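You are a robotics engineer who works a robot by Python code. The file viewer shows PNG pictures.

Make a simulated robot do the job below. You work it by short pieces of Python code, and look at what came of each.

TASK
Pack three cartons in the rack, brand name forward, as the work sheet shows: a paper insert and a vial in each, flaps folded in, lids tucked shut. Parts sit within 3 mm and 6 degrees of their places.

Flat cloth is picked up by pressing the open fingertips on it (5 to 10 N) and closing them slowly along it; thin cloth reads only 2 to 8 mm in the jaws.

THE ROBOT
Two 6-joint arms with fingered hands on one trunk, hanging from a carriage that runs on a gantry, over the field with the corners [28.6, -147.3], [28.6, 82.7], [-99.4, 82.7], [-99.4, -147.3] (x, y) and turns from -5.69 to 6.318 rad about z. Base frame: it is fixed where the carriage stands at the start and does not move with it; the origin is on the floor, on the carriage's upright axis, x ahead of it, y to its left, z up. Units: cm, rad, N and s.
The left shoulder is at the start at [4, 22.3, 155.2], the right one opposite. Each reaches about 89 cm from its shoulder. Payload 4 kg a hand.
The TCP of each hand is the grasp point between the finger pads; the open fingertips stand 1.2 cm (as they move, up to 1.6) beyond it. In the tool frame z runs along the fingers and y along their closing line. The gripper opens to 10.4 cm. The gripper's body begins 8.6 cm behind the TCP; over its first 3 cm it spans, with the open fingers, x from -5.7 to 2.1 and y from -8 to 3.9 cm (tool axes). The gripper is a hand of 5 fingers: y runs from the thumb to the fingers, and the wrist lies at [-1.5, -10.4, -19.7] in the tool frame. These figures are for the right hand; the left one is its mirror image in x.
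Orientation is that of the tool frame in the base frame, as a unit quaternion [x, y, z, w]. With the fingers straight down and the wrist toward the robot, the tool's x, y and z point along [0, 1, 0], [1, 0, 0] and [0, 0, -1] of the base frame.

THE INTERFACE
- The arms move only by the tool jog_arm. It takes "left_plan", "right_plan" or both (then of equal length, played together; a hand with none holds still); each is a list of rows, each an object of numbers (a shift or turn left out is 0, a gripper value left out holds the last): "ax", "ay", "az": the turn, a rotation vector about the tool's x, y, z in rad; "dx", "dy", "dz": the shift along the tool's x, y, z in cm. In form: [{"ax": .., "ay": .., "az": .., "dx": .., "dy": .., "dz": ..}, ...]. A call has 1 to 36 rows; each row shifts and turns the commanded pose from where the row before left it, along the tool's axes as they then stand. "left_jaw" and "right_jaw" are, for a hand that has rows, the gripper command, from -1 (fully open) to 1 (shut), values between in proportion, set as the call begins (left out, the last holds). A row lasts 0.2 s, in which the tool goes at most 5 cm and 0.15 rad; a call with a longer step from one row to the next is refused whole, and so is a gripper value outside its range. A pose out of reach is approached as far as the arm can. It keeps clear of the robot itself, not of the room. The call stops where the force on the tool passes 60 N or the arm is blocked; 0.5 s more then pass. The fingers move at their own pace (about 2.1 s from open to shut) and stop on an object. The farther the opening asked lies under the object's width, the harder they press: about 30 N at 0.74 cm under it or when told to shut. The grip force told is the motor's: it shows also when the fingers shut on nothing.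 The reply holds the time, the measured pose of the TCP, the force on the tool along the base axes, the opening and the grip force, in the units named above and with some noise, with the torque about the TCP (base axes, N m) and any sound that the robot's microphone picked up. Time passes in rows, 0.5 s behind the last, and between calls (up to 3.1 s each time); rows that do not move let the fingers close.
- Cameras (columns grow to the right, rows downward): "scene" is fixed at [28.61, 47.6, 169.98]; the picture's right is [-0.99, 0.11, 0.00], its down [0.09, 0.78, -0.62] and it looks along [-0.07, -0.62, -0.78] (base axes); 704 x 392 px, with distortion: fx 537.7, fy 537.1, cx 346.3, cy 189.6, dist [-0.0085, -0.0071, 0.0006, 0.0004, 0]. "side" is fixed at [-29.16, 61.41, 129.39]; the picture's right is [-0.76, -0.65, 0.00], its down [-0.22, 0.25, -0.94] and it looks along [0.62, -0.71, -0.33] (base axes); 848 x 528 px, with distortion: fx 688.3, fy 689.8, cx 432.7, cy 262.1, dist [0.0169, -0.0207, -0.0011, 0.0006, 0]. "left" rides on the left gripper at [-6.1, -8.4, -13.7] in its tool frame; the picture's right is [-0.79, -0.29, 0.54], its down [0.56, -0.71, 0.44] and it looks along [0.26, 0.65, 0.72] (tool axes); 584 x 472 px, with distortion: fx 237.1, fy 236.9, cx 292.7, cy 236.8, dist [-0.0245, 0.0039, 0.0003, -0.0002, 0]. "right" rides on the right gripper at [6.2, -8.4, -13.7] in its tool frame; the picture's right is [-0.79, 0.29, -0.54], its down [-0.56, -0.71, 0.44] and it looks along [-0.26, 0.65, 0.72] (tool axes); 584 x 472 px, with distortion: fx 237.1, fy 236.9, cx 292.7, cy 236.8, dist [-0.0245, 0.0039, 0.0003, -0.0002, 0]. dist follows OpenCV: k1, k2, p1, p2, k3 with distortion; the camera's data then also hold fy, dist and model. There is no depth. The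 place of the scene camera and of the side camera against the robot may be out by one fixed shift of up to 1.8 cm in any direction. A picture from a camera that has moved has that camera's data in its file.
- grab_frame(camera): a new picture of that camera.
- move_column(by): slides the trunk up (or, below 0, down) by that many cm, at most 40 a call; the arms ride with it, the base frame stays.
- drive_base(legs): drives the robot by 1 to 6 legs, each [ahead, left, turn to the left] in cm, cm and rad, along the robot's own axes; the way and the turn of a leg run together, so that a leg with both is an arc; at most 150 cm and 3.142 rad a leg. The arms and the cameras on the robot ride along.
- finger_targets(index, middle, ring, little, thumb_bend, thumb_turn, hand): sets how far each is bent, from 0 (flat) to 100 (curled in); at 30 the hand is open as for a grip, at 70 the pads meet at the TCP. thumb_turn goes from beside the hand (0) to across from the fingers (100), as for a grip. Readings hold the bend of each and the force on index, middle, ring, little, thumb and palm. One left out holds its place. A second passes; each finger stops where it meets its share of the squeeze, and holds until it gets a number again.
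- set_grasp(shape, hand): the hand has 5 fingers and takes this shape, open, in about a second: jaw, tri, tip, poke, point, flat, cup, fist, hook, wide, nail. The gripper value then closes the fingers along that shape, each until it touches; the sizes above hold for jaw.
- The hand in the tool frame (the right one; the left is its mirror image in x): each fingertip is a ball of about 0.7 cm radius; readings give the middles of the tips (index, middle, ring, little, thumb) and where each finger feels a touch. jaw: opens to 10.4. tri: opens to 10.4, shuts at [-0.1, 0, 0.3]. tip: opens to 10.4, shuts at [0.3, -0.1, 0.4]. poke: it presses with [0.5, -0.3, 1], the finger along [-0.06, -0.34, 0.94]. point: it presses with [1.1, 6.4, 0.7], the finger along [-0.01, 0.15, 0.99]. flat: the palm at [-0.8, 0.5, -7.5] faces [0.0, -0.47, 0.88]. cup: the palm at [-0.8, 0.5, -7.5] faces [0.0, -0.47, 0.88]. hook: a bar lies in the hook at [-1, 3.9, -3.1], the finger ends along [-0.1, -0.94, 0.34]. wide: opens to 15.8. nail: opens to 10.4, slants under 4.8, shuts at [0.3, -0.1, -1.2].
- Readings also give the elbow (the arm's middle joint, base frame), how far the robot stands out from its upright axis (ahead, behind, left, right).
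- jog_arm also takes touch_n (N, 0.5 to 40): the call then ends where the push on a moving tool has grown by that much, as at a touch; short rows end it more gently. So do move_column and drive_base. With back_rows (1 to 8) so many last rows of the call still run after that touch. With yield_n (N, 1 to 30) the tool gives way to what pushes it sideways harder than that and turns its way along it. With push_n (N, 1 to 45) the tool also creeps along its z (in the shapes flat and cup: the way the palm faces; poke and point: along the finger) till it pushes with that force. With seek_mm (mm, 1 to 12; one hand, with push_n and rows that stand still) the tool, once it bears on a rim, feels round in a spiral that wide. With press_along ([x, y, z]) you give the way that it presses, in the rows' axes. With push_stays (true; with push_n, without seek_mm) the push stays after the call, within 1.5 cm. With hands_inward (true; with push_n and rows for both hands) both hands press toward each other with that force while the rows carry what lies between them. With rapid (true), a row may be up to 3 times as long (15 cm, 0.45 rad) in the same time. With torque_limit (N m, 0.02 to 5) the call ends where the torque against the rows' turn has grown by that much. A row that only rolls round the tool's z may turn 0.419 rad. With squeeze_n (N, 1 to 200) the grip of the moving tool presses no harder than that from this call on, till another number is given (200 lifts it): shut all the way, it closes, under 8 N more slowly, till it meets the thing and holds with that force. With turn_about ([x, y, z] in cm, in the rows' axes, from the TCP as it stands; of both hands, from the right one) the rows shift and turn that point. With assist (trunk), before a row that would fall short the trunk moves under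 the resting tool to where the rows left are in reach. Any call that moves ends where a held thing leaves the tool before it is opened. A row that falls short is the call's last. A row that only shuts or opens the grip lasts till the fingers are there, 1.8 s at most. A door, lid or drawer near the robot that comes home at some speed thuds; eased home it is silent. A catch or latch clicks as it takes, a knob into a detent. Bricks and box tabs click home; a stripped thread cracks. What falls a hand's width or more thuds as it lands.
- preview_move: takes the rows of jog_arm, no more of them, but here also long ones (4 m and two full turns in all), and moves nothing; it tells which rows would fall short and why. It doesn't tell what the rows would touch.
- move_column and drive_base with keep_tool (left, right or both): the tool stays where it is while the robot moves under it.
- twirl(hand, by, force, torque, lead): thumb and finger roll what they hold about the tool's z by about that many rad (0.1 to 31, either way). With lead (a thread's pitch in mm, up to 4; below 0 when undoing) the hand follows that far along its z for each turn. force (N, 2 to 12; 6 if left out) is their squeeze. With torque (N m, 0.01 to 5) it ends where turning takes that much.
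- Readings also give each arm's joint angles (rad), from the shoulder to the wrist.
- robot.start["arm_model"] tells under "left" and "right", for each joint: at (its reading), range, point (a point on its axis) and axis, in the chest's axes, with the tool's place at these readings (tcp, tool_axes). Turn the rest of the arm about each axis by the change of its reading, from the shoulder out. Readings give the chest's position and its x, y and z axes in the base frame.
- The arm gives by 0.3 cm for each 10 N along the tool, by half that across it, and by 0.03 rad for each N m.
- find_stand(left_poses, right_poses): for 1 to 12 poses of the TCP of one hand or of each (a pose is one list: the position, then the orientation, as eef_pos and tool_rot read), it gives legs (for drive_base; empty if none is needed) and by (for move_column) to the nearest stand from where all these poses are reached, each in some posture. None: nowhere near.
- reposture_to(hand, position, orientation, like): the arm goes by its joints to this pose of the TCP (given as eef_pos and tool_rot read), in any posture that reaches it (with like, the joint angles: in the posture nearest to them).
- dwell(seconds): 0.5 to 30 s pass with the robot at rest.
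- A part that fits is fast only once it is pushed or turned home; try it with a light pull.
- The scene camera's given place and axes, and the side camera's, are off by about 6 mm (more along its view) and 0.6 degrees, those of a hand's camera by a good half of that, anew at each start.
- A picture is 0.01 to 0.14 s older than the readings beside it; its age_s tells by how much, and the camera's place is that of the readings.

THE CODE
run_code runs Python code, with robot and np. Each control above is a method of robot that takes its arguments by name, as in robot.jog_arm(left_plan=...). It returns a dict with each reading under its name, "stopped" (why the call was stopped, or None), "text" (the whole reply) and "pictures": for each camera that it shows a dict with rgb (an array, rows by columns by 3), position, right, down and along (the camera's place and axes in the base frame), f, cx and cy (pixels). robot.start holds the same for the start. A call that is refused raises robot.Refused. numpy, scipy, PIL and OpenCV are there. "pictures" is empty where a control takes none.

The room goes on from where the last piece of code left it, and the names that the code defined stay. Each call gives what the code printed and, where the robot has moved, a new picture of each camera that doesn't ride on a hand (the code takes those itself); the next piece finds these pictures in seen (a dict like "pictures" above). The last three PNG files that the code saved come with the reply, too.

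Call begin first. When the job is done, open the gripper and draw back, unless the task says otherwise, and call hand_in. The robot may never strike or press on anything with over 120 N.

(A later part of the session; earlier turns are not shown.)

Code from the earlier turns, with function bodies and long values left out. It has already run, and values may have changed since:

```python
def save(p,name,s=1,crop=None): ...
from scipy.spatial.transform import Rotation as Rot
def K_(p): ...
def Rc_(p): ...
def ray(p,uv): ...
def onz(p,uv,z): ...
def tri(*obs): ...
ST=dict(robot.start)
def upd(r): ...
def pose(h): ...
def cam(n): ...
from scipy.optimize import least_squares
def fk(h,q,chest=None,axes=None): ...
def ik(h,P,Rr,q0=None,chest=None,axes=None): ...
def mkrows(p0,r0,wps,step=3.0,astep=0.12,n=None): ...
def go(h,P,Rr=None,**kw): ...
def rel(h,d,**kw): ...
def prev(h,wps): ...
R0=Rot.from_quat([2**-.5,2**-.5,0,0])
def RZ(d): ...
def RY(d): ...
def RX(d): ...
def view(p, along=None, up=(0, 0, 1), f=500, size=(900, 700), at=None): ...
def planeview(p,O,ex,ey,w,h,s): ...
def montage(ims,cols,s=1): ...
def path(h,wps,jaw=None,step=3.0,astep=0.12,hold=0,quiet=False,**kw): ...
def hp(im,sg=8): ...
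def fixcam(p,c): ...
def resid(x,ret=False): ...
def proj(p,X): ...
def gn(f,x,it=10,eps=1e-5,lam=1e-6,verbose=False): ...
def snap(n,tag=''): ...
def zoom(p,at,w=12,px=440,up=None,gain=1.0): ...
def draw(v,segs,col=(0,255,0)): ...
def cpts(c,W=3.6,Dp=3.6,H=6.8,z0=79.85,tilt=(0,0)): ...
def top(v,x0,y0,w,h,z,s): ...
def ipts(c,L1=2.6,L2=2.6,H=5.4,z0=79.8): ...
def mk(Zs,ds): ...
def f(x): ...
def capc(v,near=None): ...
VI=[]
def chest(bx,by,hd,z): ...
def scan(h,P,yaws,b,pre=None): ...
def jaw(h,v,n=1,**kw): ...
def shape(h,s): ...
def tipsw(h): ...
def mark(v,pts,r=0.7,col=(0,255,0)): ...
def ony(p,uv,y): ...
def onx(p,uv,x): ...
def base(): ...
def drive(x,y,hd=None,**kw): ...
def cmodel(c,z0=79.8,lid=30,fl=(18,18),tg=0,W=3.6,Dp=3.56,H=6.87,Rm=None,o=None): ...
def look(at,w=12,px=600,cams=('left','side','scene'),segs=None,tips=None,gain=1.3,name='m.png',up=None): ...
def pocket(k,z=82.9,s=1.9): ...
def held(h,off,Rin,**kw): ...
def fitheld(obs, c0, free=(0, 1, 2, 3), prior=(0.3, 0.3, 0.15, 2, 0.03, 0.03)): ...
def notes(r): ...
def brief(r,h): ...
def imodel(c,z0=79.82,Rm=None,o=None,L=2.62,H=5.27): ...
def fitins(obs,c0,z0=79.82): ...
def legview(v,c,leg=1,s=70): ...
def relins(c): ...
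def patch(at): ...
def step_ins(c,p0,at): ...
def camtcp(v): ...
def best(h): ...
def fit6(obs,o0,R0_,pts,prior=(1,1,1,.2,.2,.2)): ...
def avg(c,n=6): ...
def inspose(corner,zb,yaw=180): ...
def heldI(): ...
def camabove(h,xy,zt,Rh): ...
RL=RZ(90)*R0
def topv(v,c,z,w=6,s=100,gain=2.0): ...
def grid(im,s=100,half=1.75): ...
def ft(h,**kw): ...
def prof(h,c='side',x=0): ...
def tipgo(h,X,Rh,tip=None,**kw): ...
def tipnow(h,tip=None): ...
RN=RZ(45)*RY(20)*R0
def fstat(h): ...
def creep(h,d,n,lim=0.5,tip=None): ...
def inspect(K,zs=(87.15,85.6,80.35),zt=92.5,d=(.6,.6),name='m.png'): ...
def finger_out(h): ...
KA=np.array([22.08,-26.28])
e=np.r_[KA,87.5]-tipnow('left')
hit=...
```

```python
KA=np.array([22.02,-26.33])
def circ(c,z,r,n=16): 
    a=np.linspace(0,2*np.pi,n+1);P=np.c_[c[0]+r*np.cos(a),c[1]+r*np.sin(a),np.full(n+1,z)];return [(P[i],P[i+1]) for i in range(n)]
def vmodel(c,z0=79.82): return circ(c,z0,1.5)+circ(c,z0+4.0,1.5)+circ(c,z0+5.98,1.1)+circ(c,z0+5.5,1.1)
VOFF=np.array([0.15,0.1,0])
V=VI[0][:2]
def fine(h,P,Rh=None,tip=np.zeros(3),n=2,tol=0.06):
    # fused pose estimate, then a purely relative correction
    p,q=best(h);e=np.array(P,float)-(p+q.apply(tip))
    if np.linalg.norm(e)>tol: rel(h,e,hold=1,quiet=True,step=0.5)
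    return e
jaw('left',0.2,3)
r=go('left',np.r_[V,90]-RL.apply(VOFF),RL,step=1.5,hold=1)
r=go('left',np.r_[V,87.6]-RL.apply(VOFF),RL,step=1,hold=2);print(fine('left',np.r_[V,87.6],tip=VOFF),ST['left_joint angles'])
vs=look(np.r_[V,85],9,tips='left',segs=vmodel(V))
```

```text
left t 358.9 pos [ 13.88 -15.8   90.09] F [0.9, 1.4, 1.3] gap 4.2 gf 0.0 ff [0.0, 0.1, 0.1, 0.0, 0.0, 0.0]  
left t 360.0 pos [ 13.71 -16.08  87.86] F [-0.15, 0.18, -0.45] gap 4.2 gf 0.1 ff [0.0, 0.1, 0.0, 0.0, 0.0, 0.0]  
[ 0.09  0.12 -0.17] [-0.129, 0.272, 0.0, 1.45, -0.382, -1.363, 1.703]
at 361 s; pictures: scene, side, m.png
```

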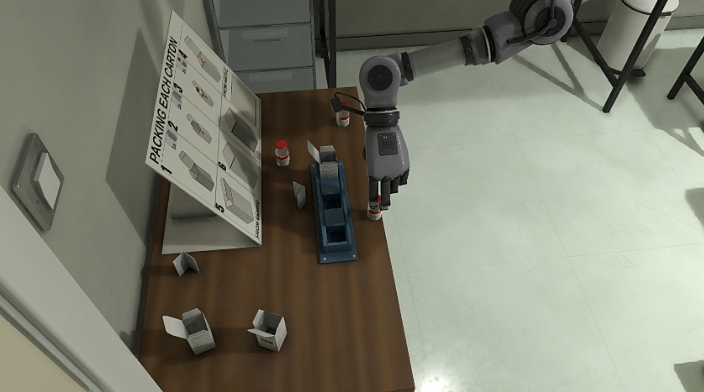

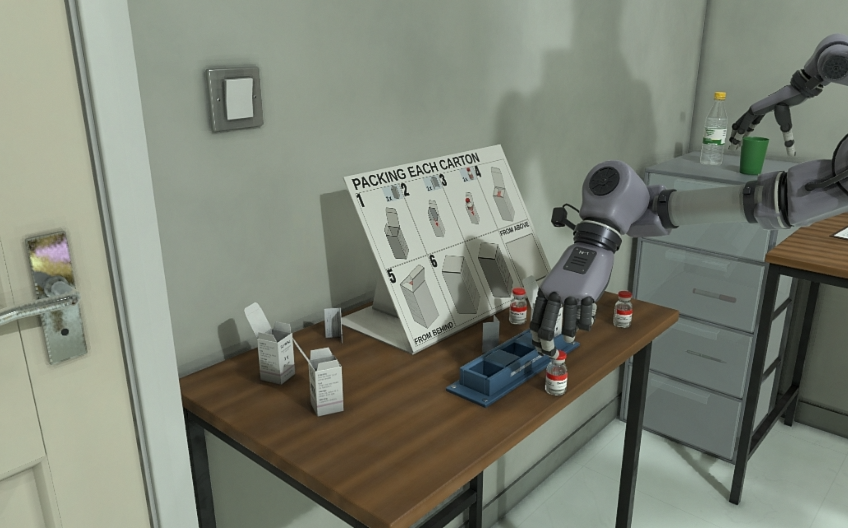

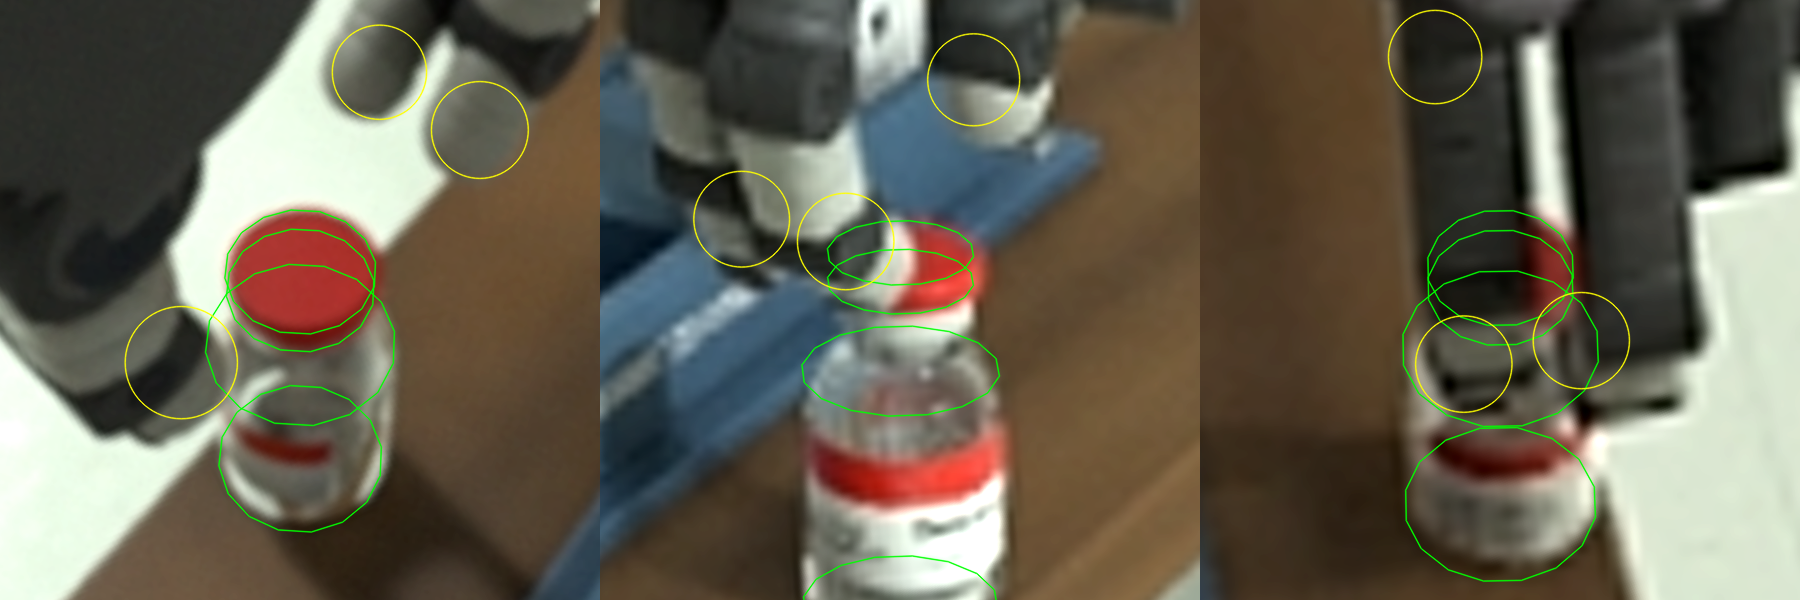

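```python
r=rel('left',[0,0,-1.8],step=0.4,hold=2);print(fine('left',np.r_[V,85.8],tip=VOFF))
jaw('left',0.44,3);print(ST['left_finger_gap'],ST['left_finger forces'])
v1=zoom(snap('left'),np.r_[V,84.5],8,500,gain=1.3)
r=jaw('left',1,6,squeeze_n=5);brief(r,'left');pg,qg=best('left');print(pg,ST['left_fingertips'])
v2=draw(zoom(snap('left'),np.r_[V,84.5],8,500,gain=1.3),vmodel(V));v3=draw(zoom(snap('side'),np.r_[V,83.5],8,500,gain=1.1),vmodel(V))
save(montage([v1,v2,v3],3),'m.png')
r=rel('left',[0,0,2],step=0.4,hold=2)
dz=best('left')[0][2]-pg[2]
vs=look(np.r_[V,85],9,segs=vmodel(V,79.82+dz),name='m2.png')
```

```text
left t 362.1 pos [ 13.8  -15.98  85.87] F [-0.16, 0.06, -0.21] gap 4.2 gf 0.0 ff [0.0, 0.0, 0.0, 0.0, 0.0, 0.0]  
[ 0.04 -0.04 -0.08]
3.11 [0.1, 0.0, 0.0, 0.0, 0.1, 0.0]
left t 366.3 pos [ 13.85 -15.96  85.77] F [-0.19, 0.05, 0.13] gap 1.58 gf 4.9 ff [2.3, 1.6, 0.0, 0.1, 4.3, 0.0]  
   > left_touch: [[-0.53, 0.89, 0.28], [0.69, 1.04, 0.14], -, -, [0.1, -1.13, 0.21]]
[ 13.71 -16.08  85.74] [[-0.64, 1.31, 0.29], [1.0, 1.39, 0.41], [2.69, -0.54, -6.41], [4.28, -0.77, -6.88], [0.04, -1.68, 0.33]]
left t 367.8 pos [ 13.78 -16.14  87.77] F [0.05, 0.03, -0.58] gap 1.58 gf 5.4 ff [2.2, 1.7, 0.1, 0.1, 4.1, 0.0]  
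   > left_touch: [[-0.47, 0.93, 0.24], [0.7, 1.0, 0.12], -, -, [0.13, -1.09, 0.22]]
at 368 s; pictures: scene, side, m.png, m2.png
```

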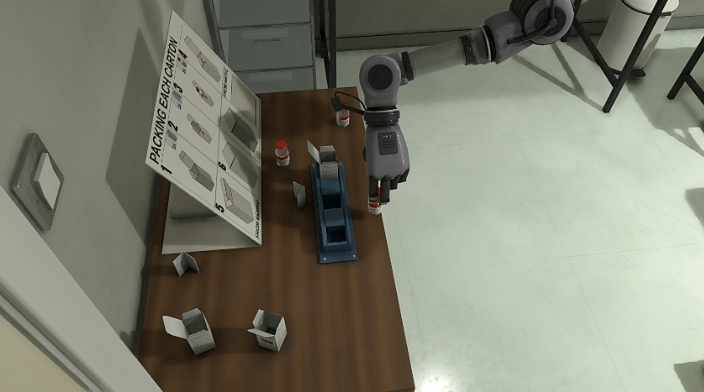

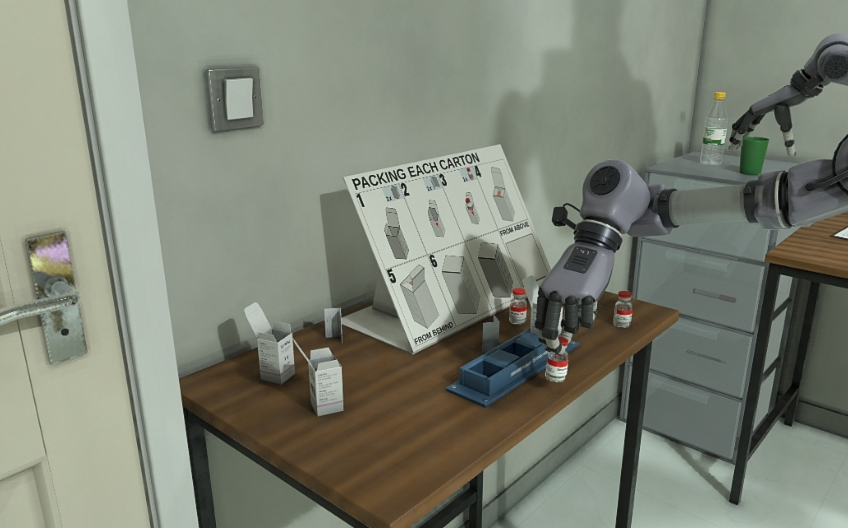

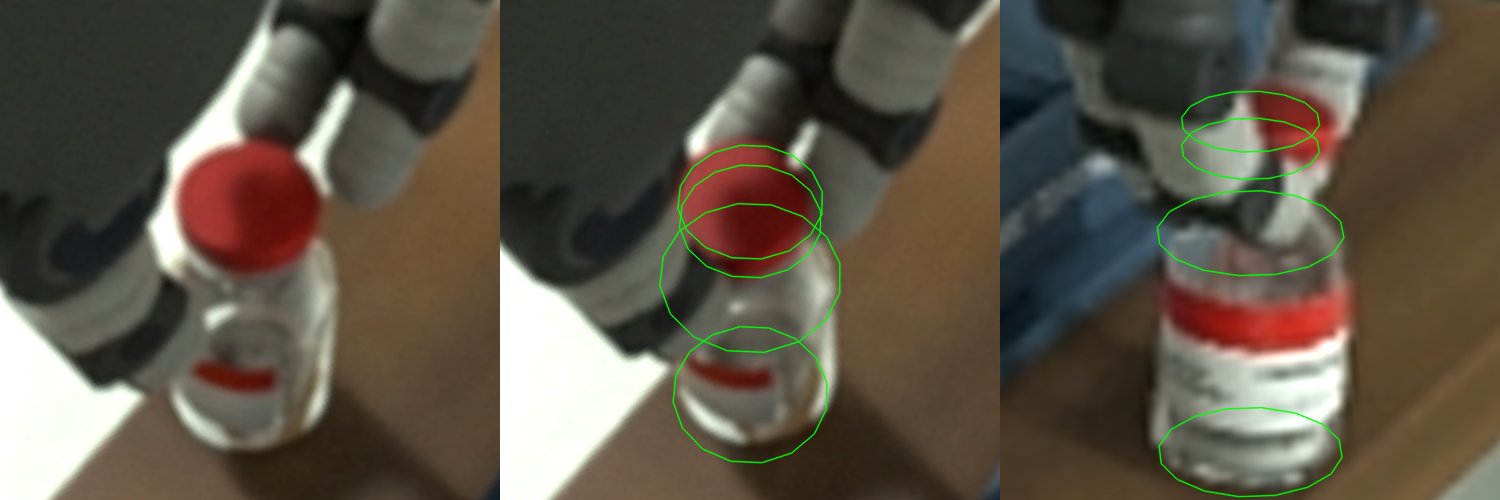

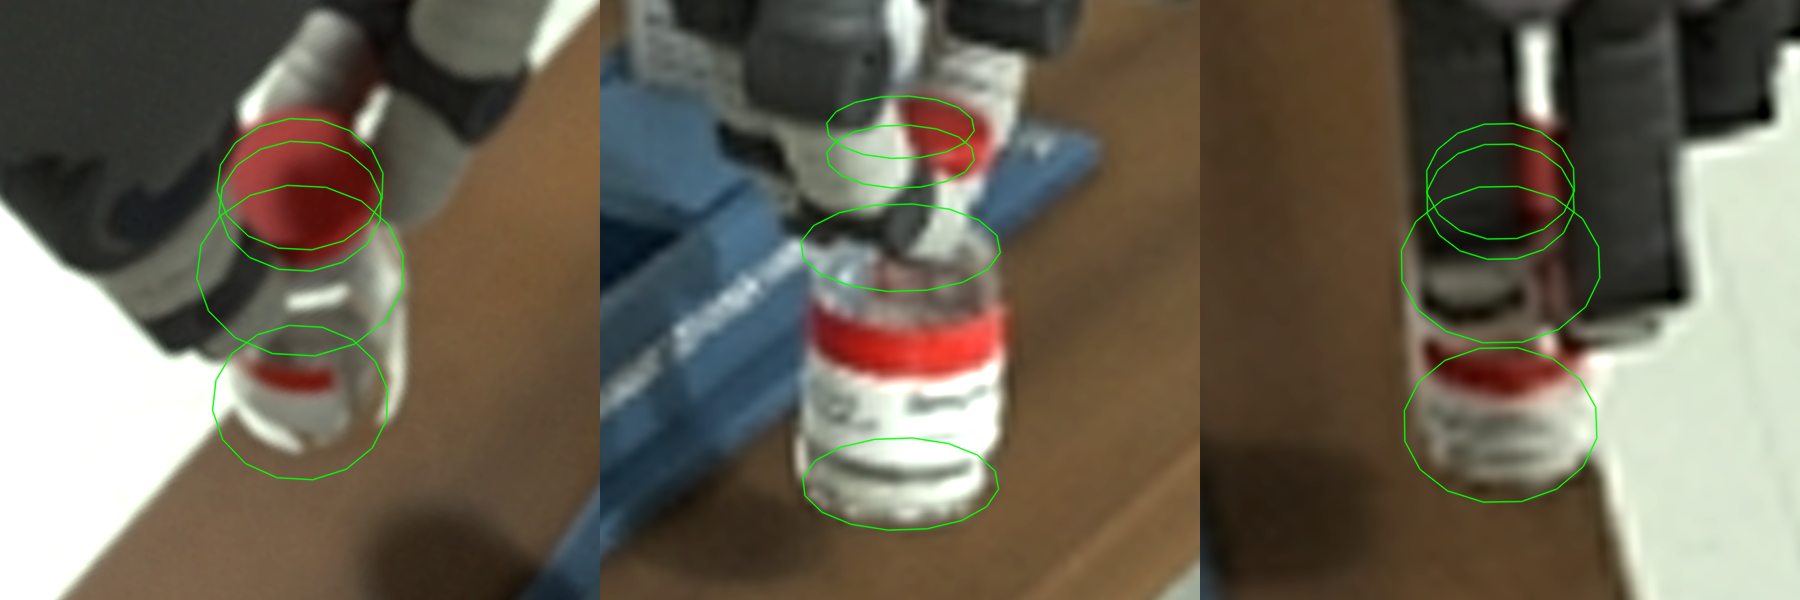

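```python
r=rel('left',[4,0,10],step=1.5,quiet=True)
MV=[]
for yw in (100,55,10):
    r=go('left',[18,-16,98],RZ(yw)*R0,astep=.08,hold=3,quiet=True);p,q=best('left')
    z=zoom(snap('side'),p+[0,0,-3],8,560,gain=1.1);z['h']=(p,q);MV.append(z)
save(montage(MV,3),'m.png')
```

```text
left t 369.8 pos [ 17.91 -15.97  97.69] F [1.0, -0.1, -0.5] gap 1.58 gf 5.4 ff [2.4, 1.7, 0.0, 0.0, 4.2, 0.1]  
   > left_touch: [[-0.51, 0.8, 0.21], [0.68, 1.09, 0.07], -, -, [0.05, -1.14, 0.21]]
left t 371.2 pos [ 17.89 -16.01  97.99] F [-0.28, -0.19, -0.39] gap 1.58 gf 5.4 ff [2.4, 1.6, 0.0, 0.0, 4.0, 0.1]  
   > left_touch: [[-0.4, 0.96, 0.08], [0.73, 0.95, 0.16], -, -, [0.08, -1.04, 0.28]]
left t 373.8 pos [ 18.07 -16.05  97.91] F [0.46, -0.32, -0.08] gap 1.58 gf 5.3 ff [2.4, 1.8, 0.0, 0.1, 4.0, 0.0]  
   > left_touch: [[-0.49, 0.89, 0.17], [0.65, 1.02, 0.24], -, -, [0.02, -1.09, 0.18]]
left t 376.5 pos [ 17.98 -16.11  98.16] F [-0.06, 0.01, -0.49] gap 1.58 gf 5.2 ff [2.4, 1.8, 0.0, 0.1, 4.0, 0.1]  
   > left_touch: [[-0.46, 0.91, 0.2], [0.65, 1.03, 0.2], -, -, [0.03, -1.05, 0.21]]
at 377 s; pictures: scene, side, m.png
```

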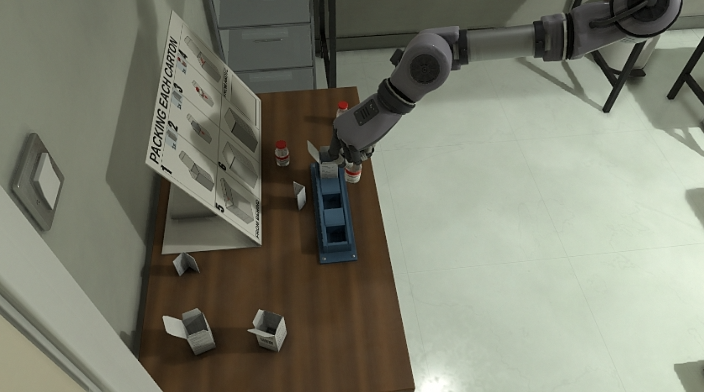

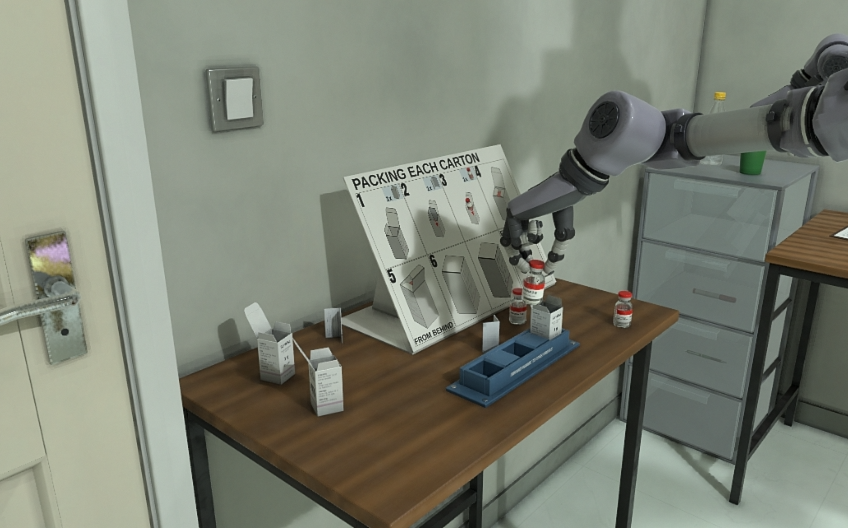

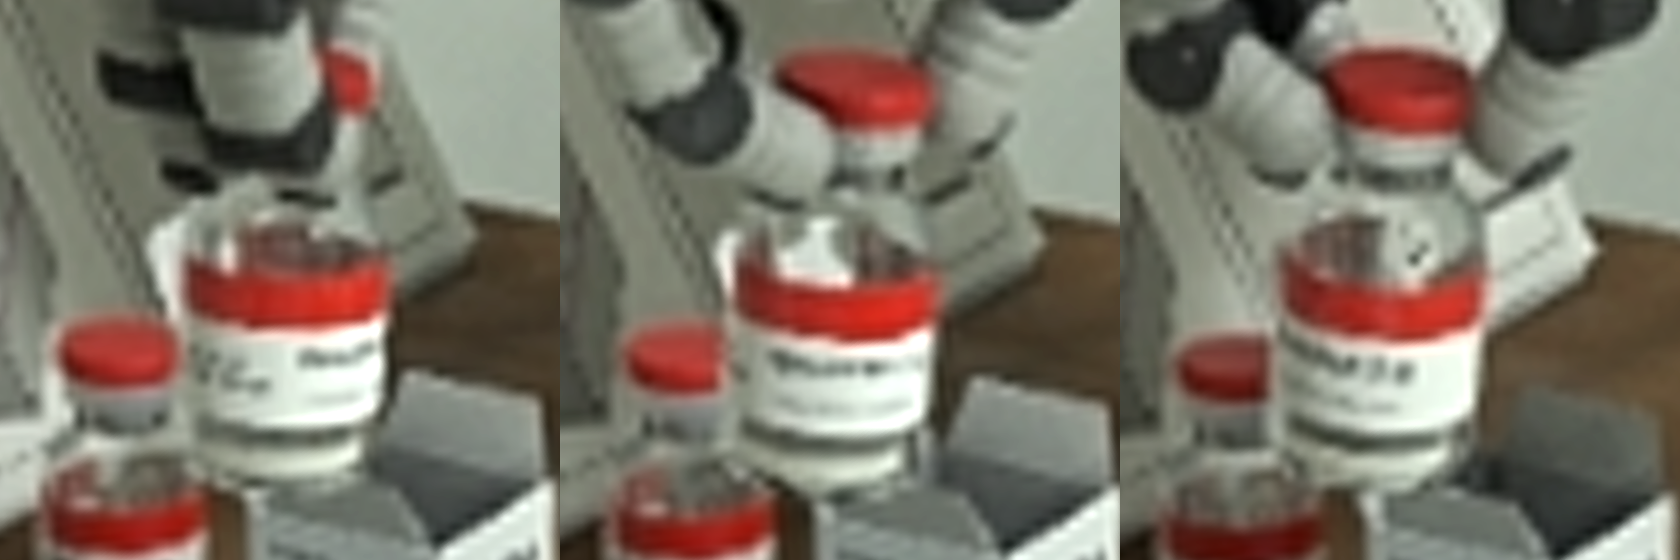

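```python
def fitaxis(MV,meas):
    def f(x):
        c=np.array([x[0],x[1],0.15]);d=np.array([x[2],x[3],1.]);out=[]
        for z,ms in zip(MV,meas):
            p,q=z['h'];a=proj(z,p+q.apply(c));b=proj(z,p+q.apply(c+d*5.5))
            e=[(a[0]+(b[0]-a[0])*(v-a[1])/(b[1]-a[1])-u)/70 for u,v in ms];m=np.mean(e)
            out+=[(k-m)/0.04 for k in e]+[m/0.1]
        return np.r_[out,(x[0]-0.17)/.08,(x[1]+.03)/.08]
    s=least_squares(f,[.15,0,0,0]);print(s.x,np.degrees(s.x[2:]),np.abs(s.fun).max());d=np.r_[s.x[2:],1];return np.r_[s.x[:2],.15],d/np.linalg.norm(d)
vc,vd=fitaxis(MV,[[(297,85),(286,290),(275,440)],[(297,88),(276,295),(263,440)],[(278,88),(264,295),(253,440)]])
def plumb(Rh,d):
    w=Rh.apply(d);ax=np.cross(w,[0,0,-1]);return Rot.from_rotvec(ax/np.linalg.norm(ax)*np.arcsin(np.linalg.norm(ax)))*Rh
RV=plumb(RL,vd);VB=vc+vd*5.7
r=tipgo('left',np.r_[KA+[-.1,-.1],93],RV,tip=VB,step=1.5,astep=.08,quiet=True)
r=tipgo('left',np.r_[KA+[-.1,-.1],89],RV,tip=VB,step=1,hold=2,quiet=True);print(fine('left',np.r_[KA+[-.1,-.1],89],tip=VB))
b=tipnow('left',VB);print(b)
vs=look(np.r_[KA,90],11,segs=vmodel(b[:2],b[2])+cmodel([*KA,0],z0=80.27,fl=(18,18)))
```

```text
[ 0.21 -0.07 -0.03  0.08] [-1.82  4.6 ] 0.7833492918639151
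left t 380.6 pos [ 22.08 -26.14  98.74] F [-0.2, -1.4, 0.0] gap 1.54 gf 5.0 ff [3.2, 1.6, 0.0, 0.0, 3.8, 0.0]  
   > left_touch: [[-0.46, 0.77, 0.32], [0.65, 0.82, 0.19], -, -, [0.05, -1.08, 0.23]]
left t 381.9 pos [ 22.03 -26.69  94.76] F [-0.05, 0.07, -0.25] gap 1.67 gf 5.2 ff [3.3, 1.6, 0.0, 0.1, 4.2, 0.1]  
   > left_touch: [[-0.39, 0.79, 0.22], [0.66, 0.9, 0.18], -, -, [0.16, -1.11, 0.21]]
left t 382.6 pos [ 22.3  -26.16  94.95] F [0.3, -0.3, -0.4] gap 1.67 gf 4.6 ff [3.3, 1.6, 0.1, 0.0, 4.2, 0.0]  
   > left_touch: [[-0.44, 0.87, 0.16], [0.73, 0.96, 0.24], -, -, [0.14, -1.02, 0.16]]
[0.15 0.34 0.08]
[ 22.01 -26.27  89.02]
at 383 s; pictures: scene, side, m.png
```

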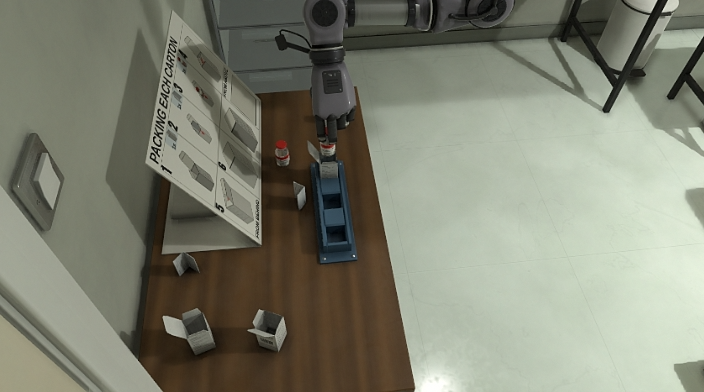

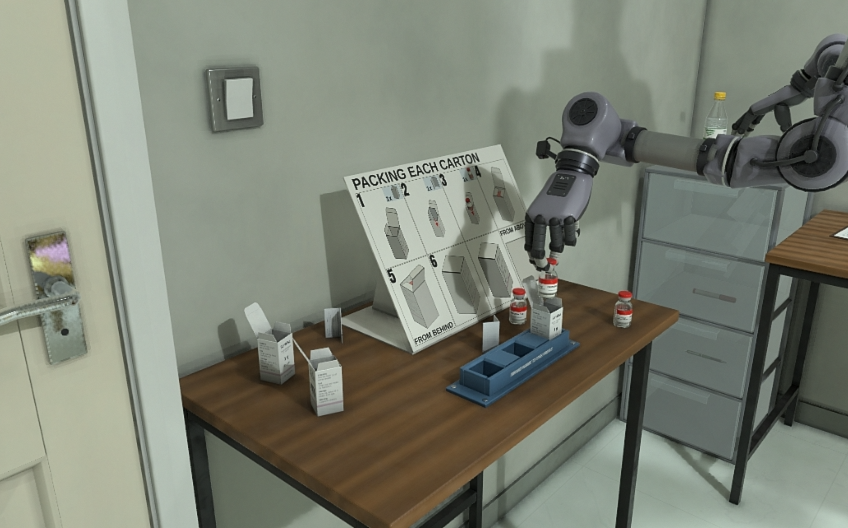

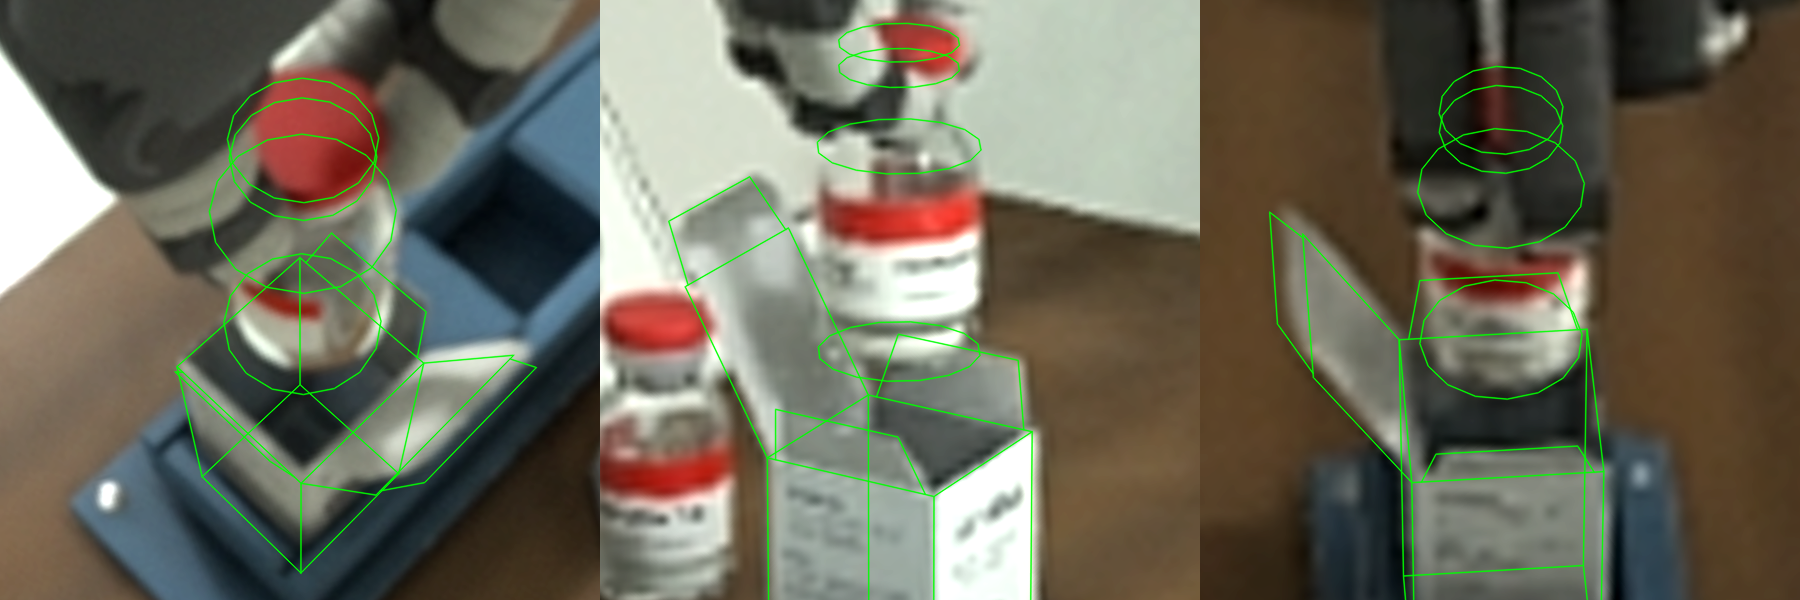

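```python
def brief(r,h):
    p,q=pose(h)
    print(h,'pos',p,'F',r.get(h+'_mean force',ST[h+'_ft_force']),'gap',ST[h+'_finger_gap'],'ff',ST[h+'_finger forces'],'STOP:' if r['stopped'] else '',(r['stopped'] or '')[:90],r.get(h+'_touch') or '')
    for l in notes(r):
        if 'mean force' not in l and '_touch' not in l and l!=r['stopped']: print('   >',l)
def real(r): return [l for l in notes(r) if 'mean force' not in l and '_touch' not in l]
def path(h,wps,jaw=None,step=3.0,astep=0.12,hold=0,quiet=False,**kw):
    p0,r0=pose(h); rows=mkrows(p0,r0,wps,step,astep)+[dict(dx=0.)]*hold
    while rows:
        a=dict(kw); a[h+'_plan']=rows[:36]; rows=rows[36:]
        if jaw is not None: a[h+'_jaw']=float(jaw)
        r=upd(robot.jog_arm(**a))
        if r['stopped'] or 'out of reach' in r['text']: break
    if not quiet or r['stopped'] or real(r): brief(r,h)
    return r
r=rel('left',[-0.11,-0.13,-1.3],step=0.3,hold=2)
vs=look(np.r_[KA,88.5],8)
r=rel('left',[0,0,-1.2],step=0.2,hold=3,touch_n=2.5);print(tipnow('left',VB))
vs=look(np.r_[KA,88.5],8,name='m2.png')
```

```text
left pos [ 22.39 -26.22  93.66] F [-0.03, 0.12, -0.54] gap 1.67 ff [3.2, 1.5, 0.1, 0.0, 4.3, 0.0]   [[-0.5, 0.8, 0.26], [0.7, 0.87, 0.18], None, None, [0.09, -1.04, 0.22]]
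left pos [ 22.29 -26.18  92.52] F [0.16, 0.11, -0.48] gap 1.67 ff [3.2, 1.6, 0.1, 0.1, 4.2, 0.0]   [[-0.52, 0.77, 0.2], [0.65, 0.93, 0.19], None, None, [0.09, -1.13, 0.27]]
[ 21.98 -26.38  86.72]
at 386 s; pictures: scene, side, m.png, m2.png
```

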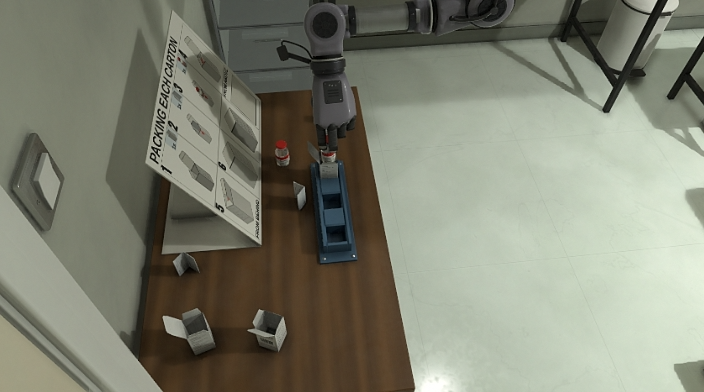

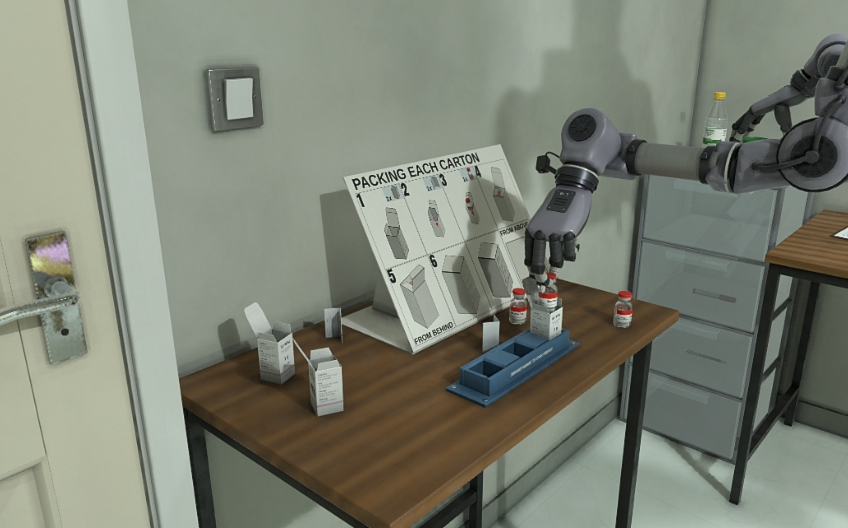

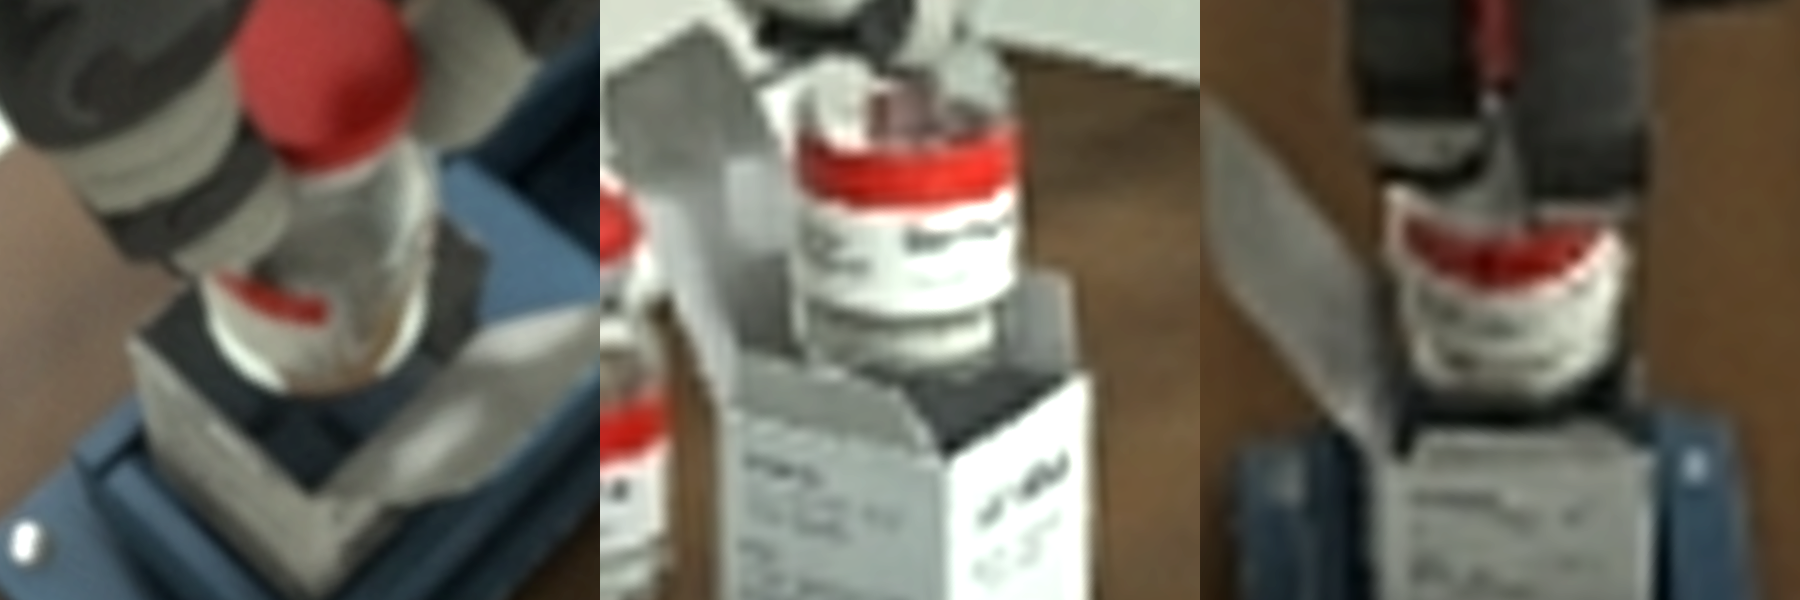

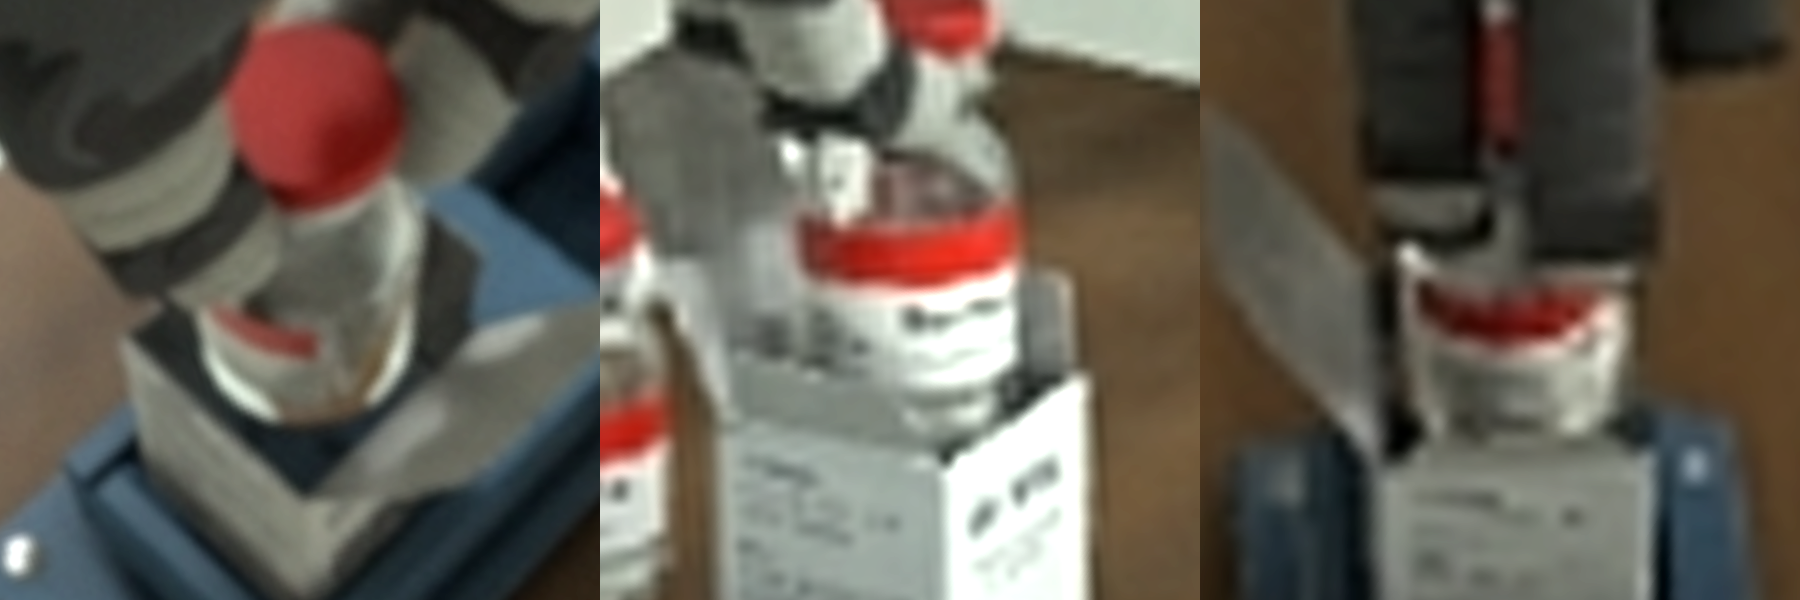

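```python
r=rel('left',[-0.07,-0.25,-0.45],step=0.15,hold=3);print(tipnow('left',VB))
for i in range(4):
    r=rel('left',[0,0,-0.3],step=0.15,hold=3,touch_n=2.5)
    if r['stopped'] or abs(r['left_mean force'][2]+0.4)>0.9: break
print(tipnow('left',VB))
vs=look(np.r_[KA,88.5],8)
```

```text
left pos [ 22.31 -26.32  92.02] F [-0.35, -0.43, -0.06] gap 1.66 ff [3.2, 1.7, 0.0, 0.0, 4.1, 0.1]   [[-0.47, 0.93, 0.11], [0.67, 0.97, 0.23], None, None, [0.06, -1.02, 0.23]]
[ 21.94 -26.57  86.21]
left pos [ 22.22 -26.46  91.76] F [-0.06, -0.18, -0.38] gap 1.45 ff [3.0, 1.9, 0.0, 0.0, 4.1, 0.0]   [[-0.5, 0.82, 0.29], [0.76, 0.9, 0.24], None, None, [-0.07, -1.11, 0.22]]
left pos [ 22.18 -26.44  91.44] F [-0.11, -0.09, -0.21] gap 1.44 ff [3.0, 1.9, 0.0, 0.1, 4.0, 0.0]   [[-0.41, 0.79, 0.31], [0.79, 0.86, 0.2], None, None, [-0.03, -1.11, 0.2]]
left pos [ 22.17 -26.51  91.09] F [0.04, -0.03, -0.36] gap 1.44 ff [3.0, 1.9, 0.1, 0.0, 4.1, 0.0]   [[-0.47, 0.83, 0.36], [0.71, 0.89, 0.17], None, None, [0.03, -1.12, 0.19]]
left pos [ 22.24 -26.5   90.85] F [0.03, 0.11, -0.03] gap 1.44 ff [3.1, 1.9, 0.1, 0.0, 4.1, 0.0]   [[-0.43, 0.81, 0.33], [0.63, 0.9, 0.23], None, None, [0.04, -1.09, 0.16]]
[ 21.92 -26.6   85.06]
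at 393 s; pictures: scene, side, m.png
```

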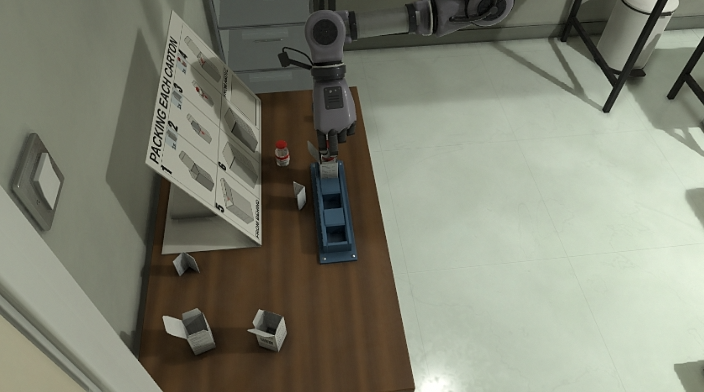

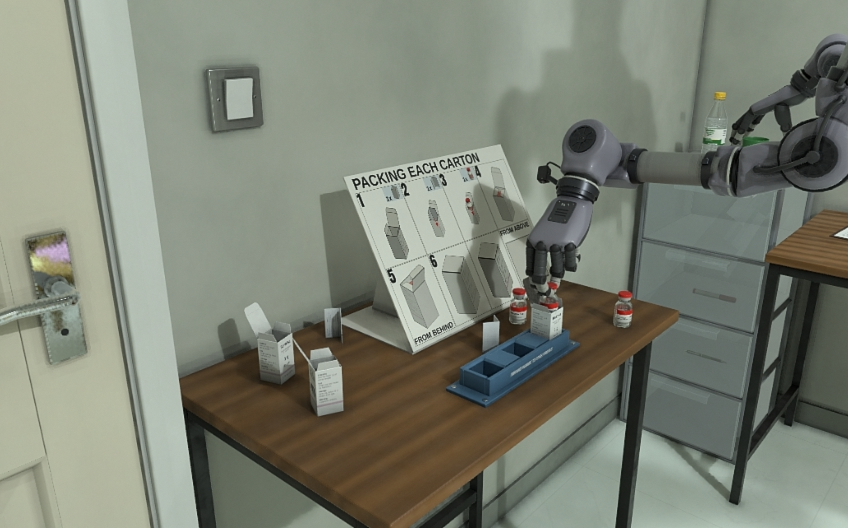

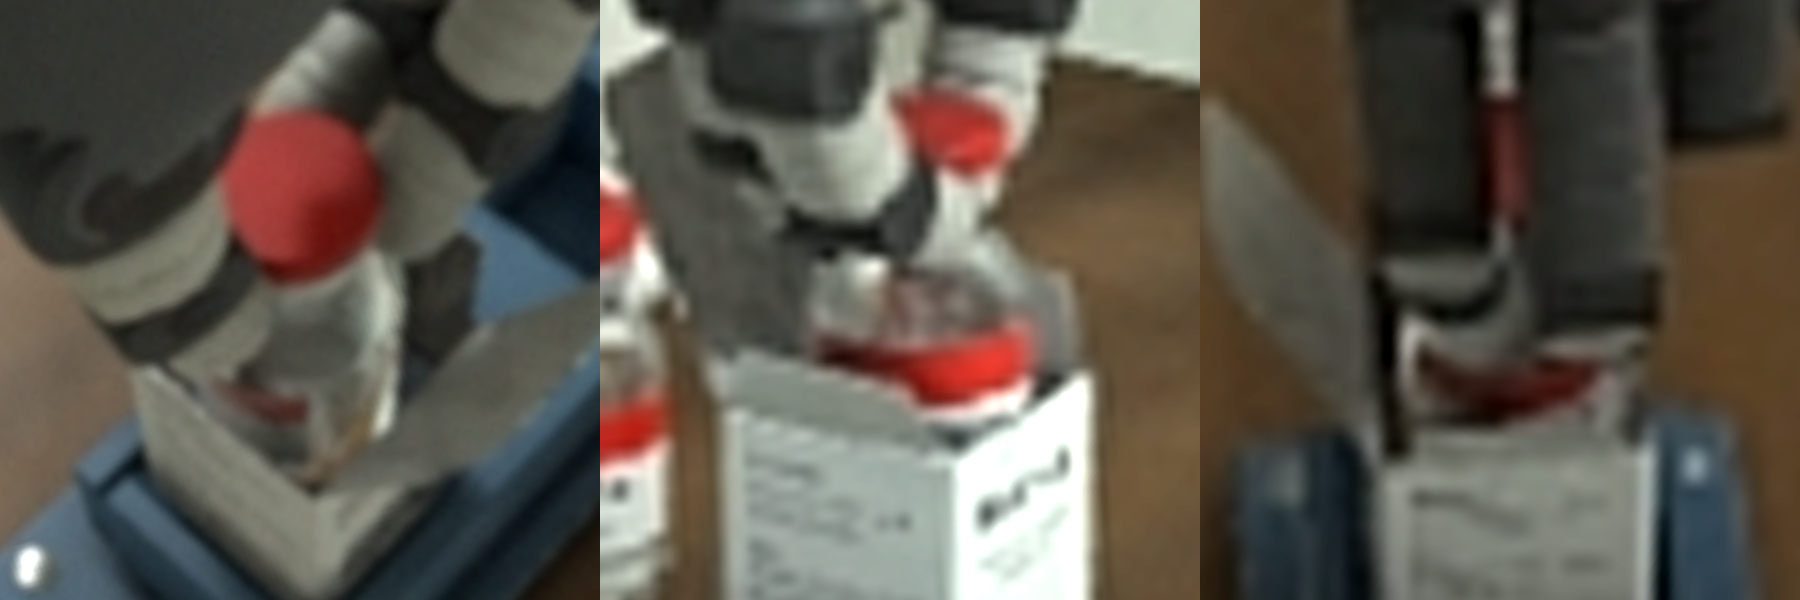

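```python
for i in range(8):
    r=rel('left',[0,0,-0.27],step=0.14,hold=3,touch_n=2.5)
    if r['stopped'] or r['left_mean force'][2]>0.6: break
print(tipnow('left',VB))
vs=look(np.r_[KA,88],8)
```

```text
left pos [ 22.21 -26.44  90.48] F [-0.02, -0.36, -0.47] gap 1.44 ff [3.2, 1.9, 0.0, 0.0, 4.0, 0.0]   [[-0.54, 0.85, 0.25], [0.69, 0.9, 0.26], None, None, [-0.03, -1.12, 0.2]]
left pos [ 22.11 -26.4   90.31] F [-0.06, -0.1, -0.4] gap 1.44 ff [3.0, 1.8, 0.1, 0.1, 4.1, 0.0]   [[-0.52, 0.84, 0.33], [0.72, 0.87, 0.24], None, None, [0.02, -1.15, 0.19]]
left pos [ 22.19 -26.56  90.04] F [0.19, 0.34, -0.16] gap 1.47 ff [2.6, 2.5, 0.0, 0.0, 4.5, 0.0]   [[-0.54, 0.83, 0.27], [0.74, 1.03, 0.32], None, None, [0.06, -1.01, 0.3]]
left pos [ 22.19 -26.64  89.7 ] F [-0.04, -0.17, -0.41] gap 1.47 ff [2.6, 2.4, 0.0, 0.0, 4.3, 0.0]   [[-0.5, 0.9, 0.31], [0.67, 1.0, 0.31], None, None, [0.15, -1.06, 0.23]]
left pos [ 22.18 -26.55  89.44] F [0.07, 0.23, -0.11] gap 1.47 ff [2.6, 2.4, 0.1, 0.0, 4.5, 0.0]   [[-0.33, 0.91, 0.29], [0.76, 1.04, 0.27], None, None, [0.16, -1.06, 0.22]]
left pos [ 22.21 -26.56  89.43] F [-0.9, 0.4, 1.4] gap 1.54 ff [2.8, 2.1, 0.0, 0.0, 5.2, 0.0] STOP: stopped in row 3 (left hand): the force on the tool changed by as much as was asked; the c [[-0.56, 0.9, 0.34], [0.75, 1.01, 0.3], None, None, [0.0, -1.15, 0.44]]
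[ 21.87 -26.72  83.58]
at 400 s; pictures: scene, side, m.png
```

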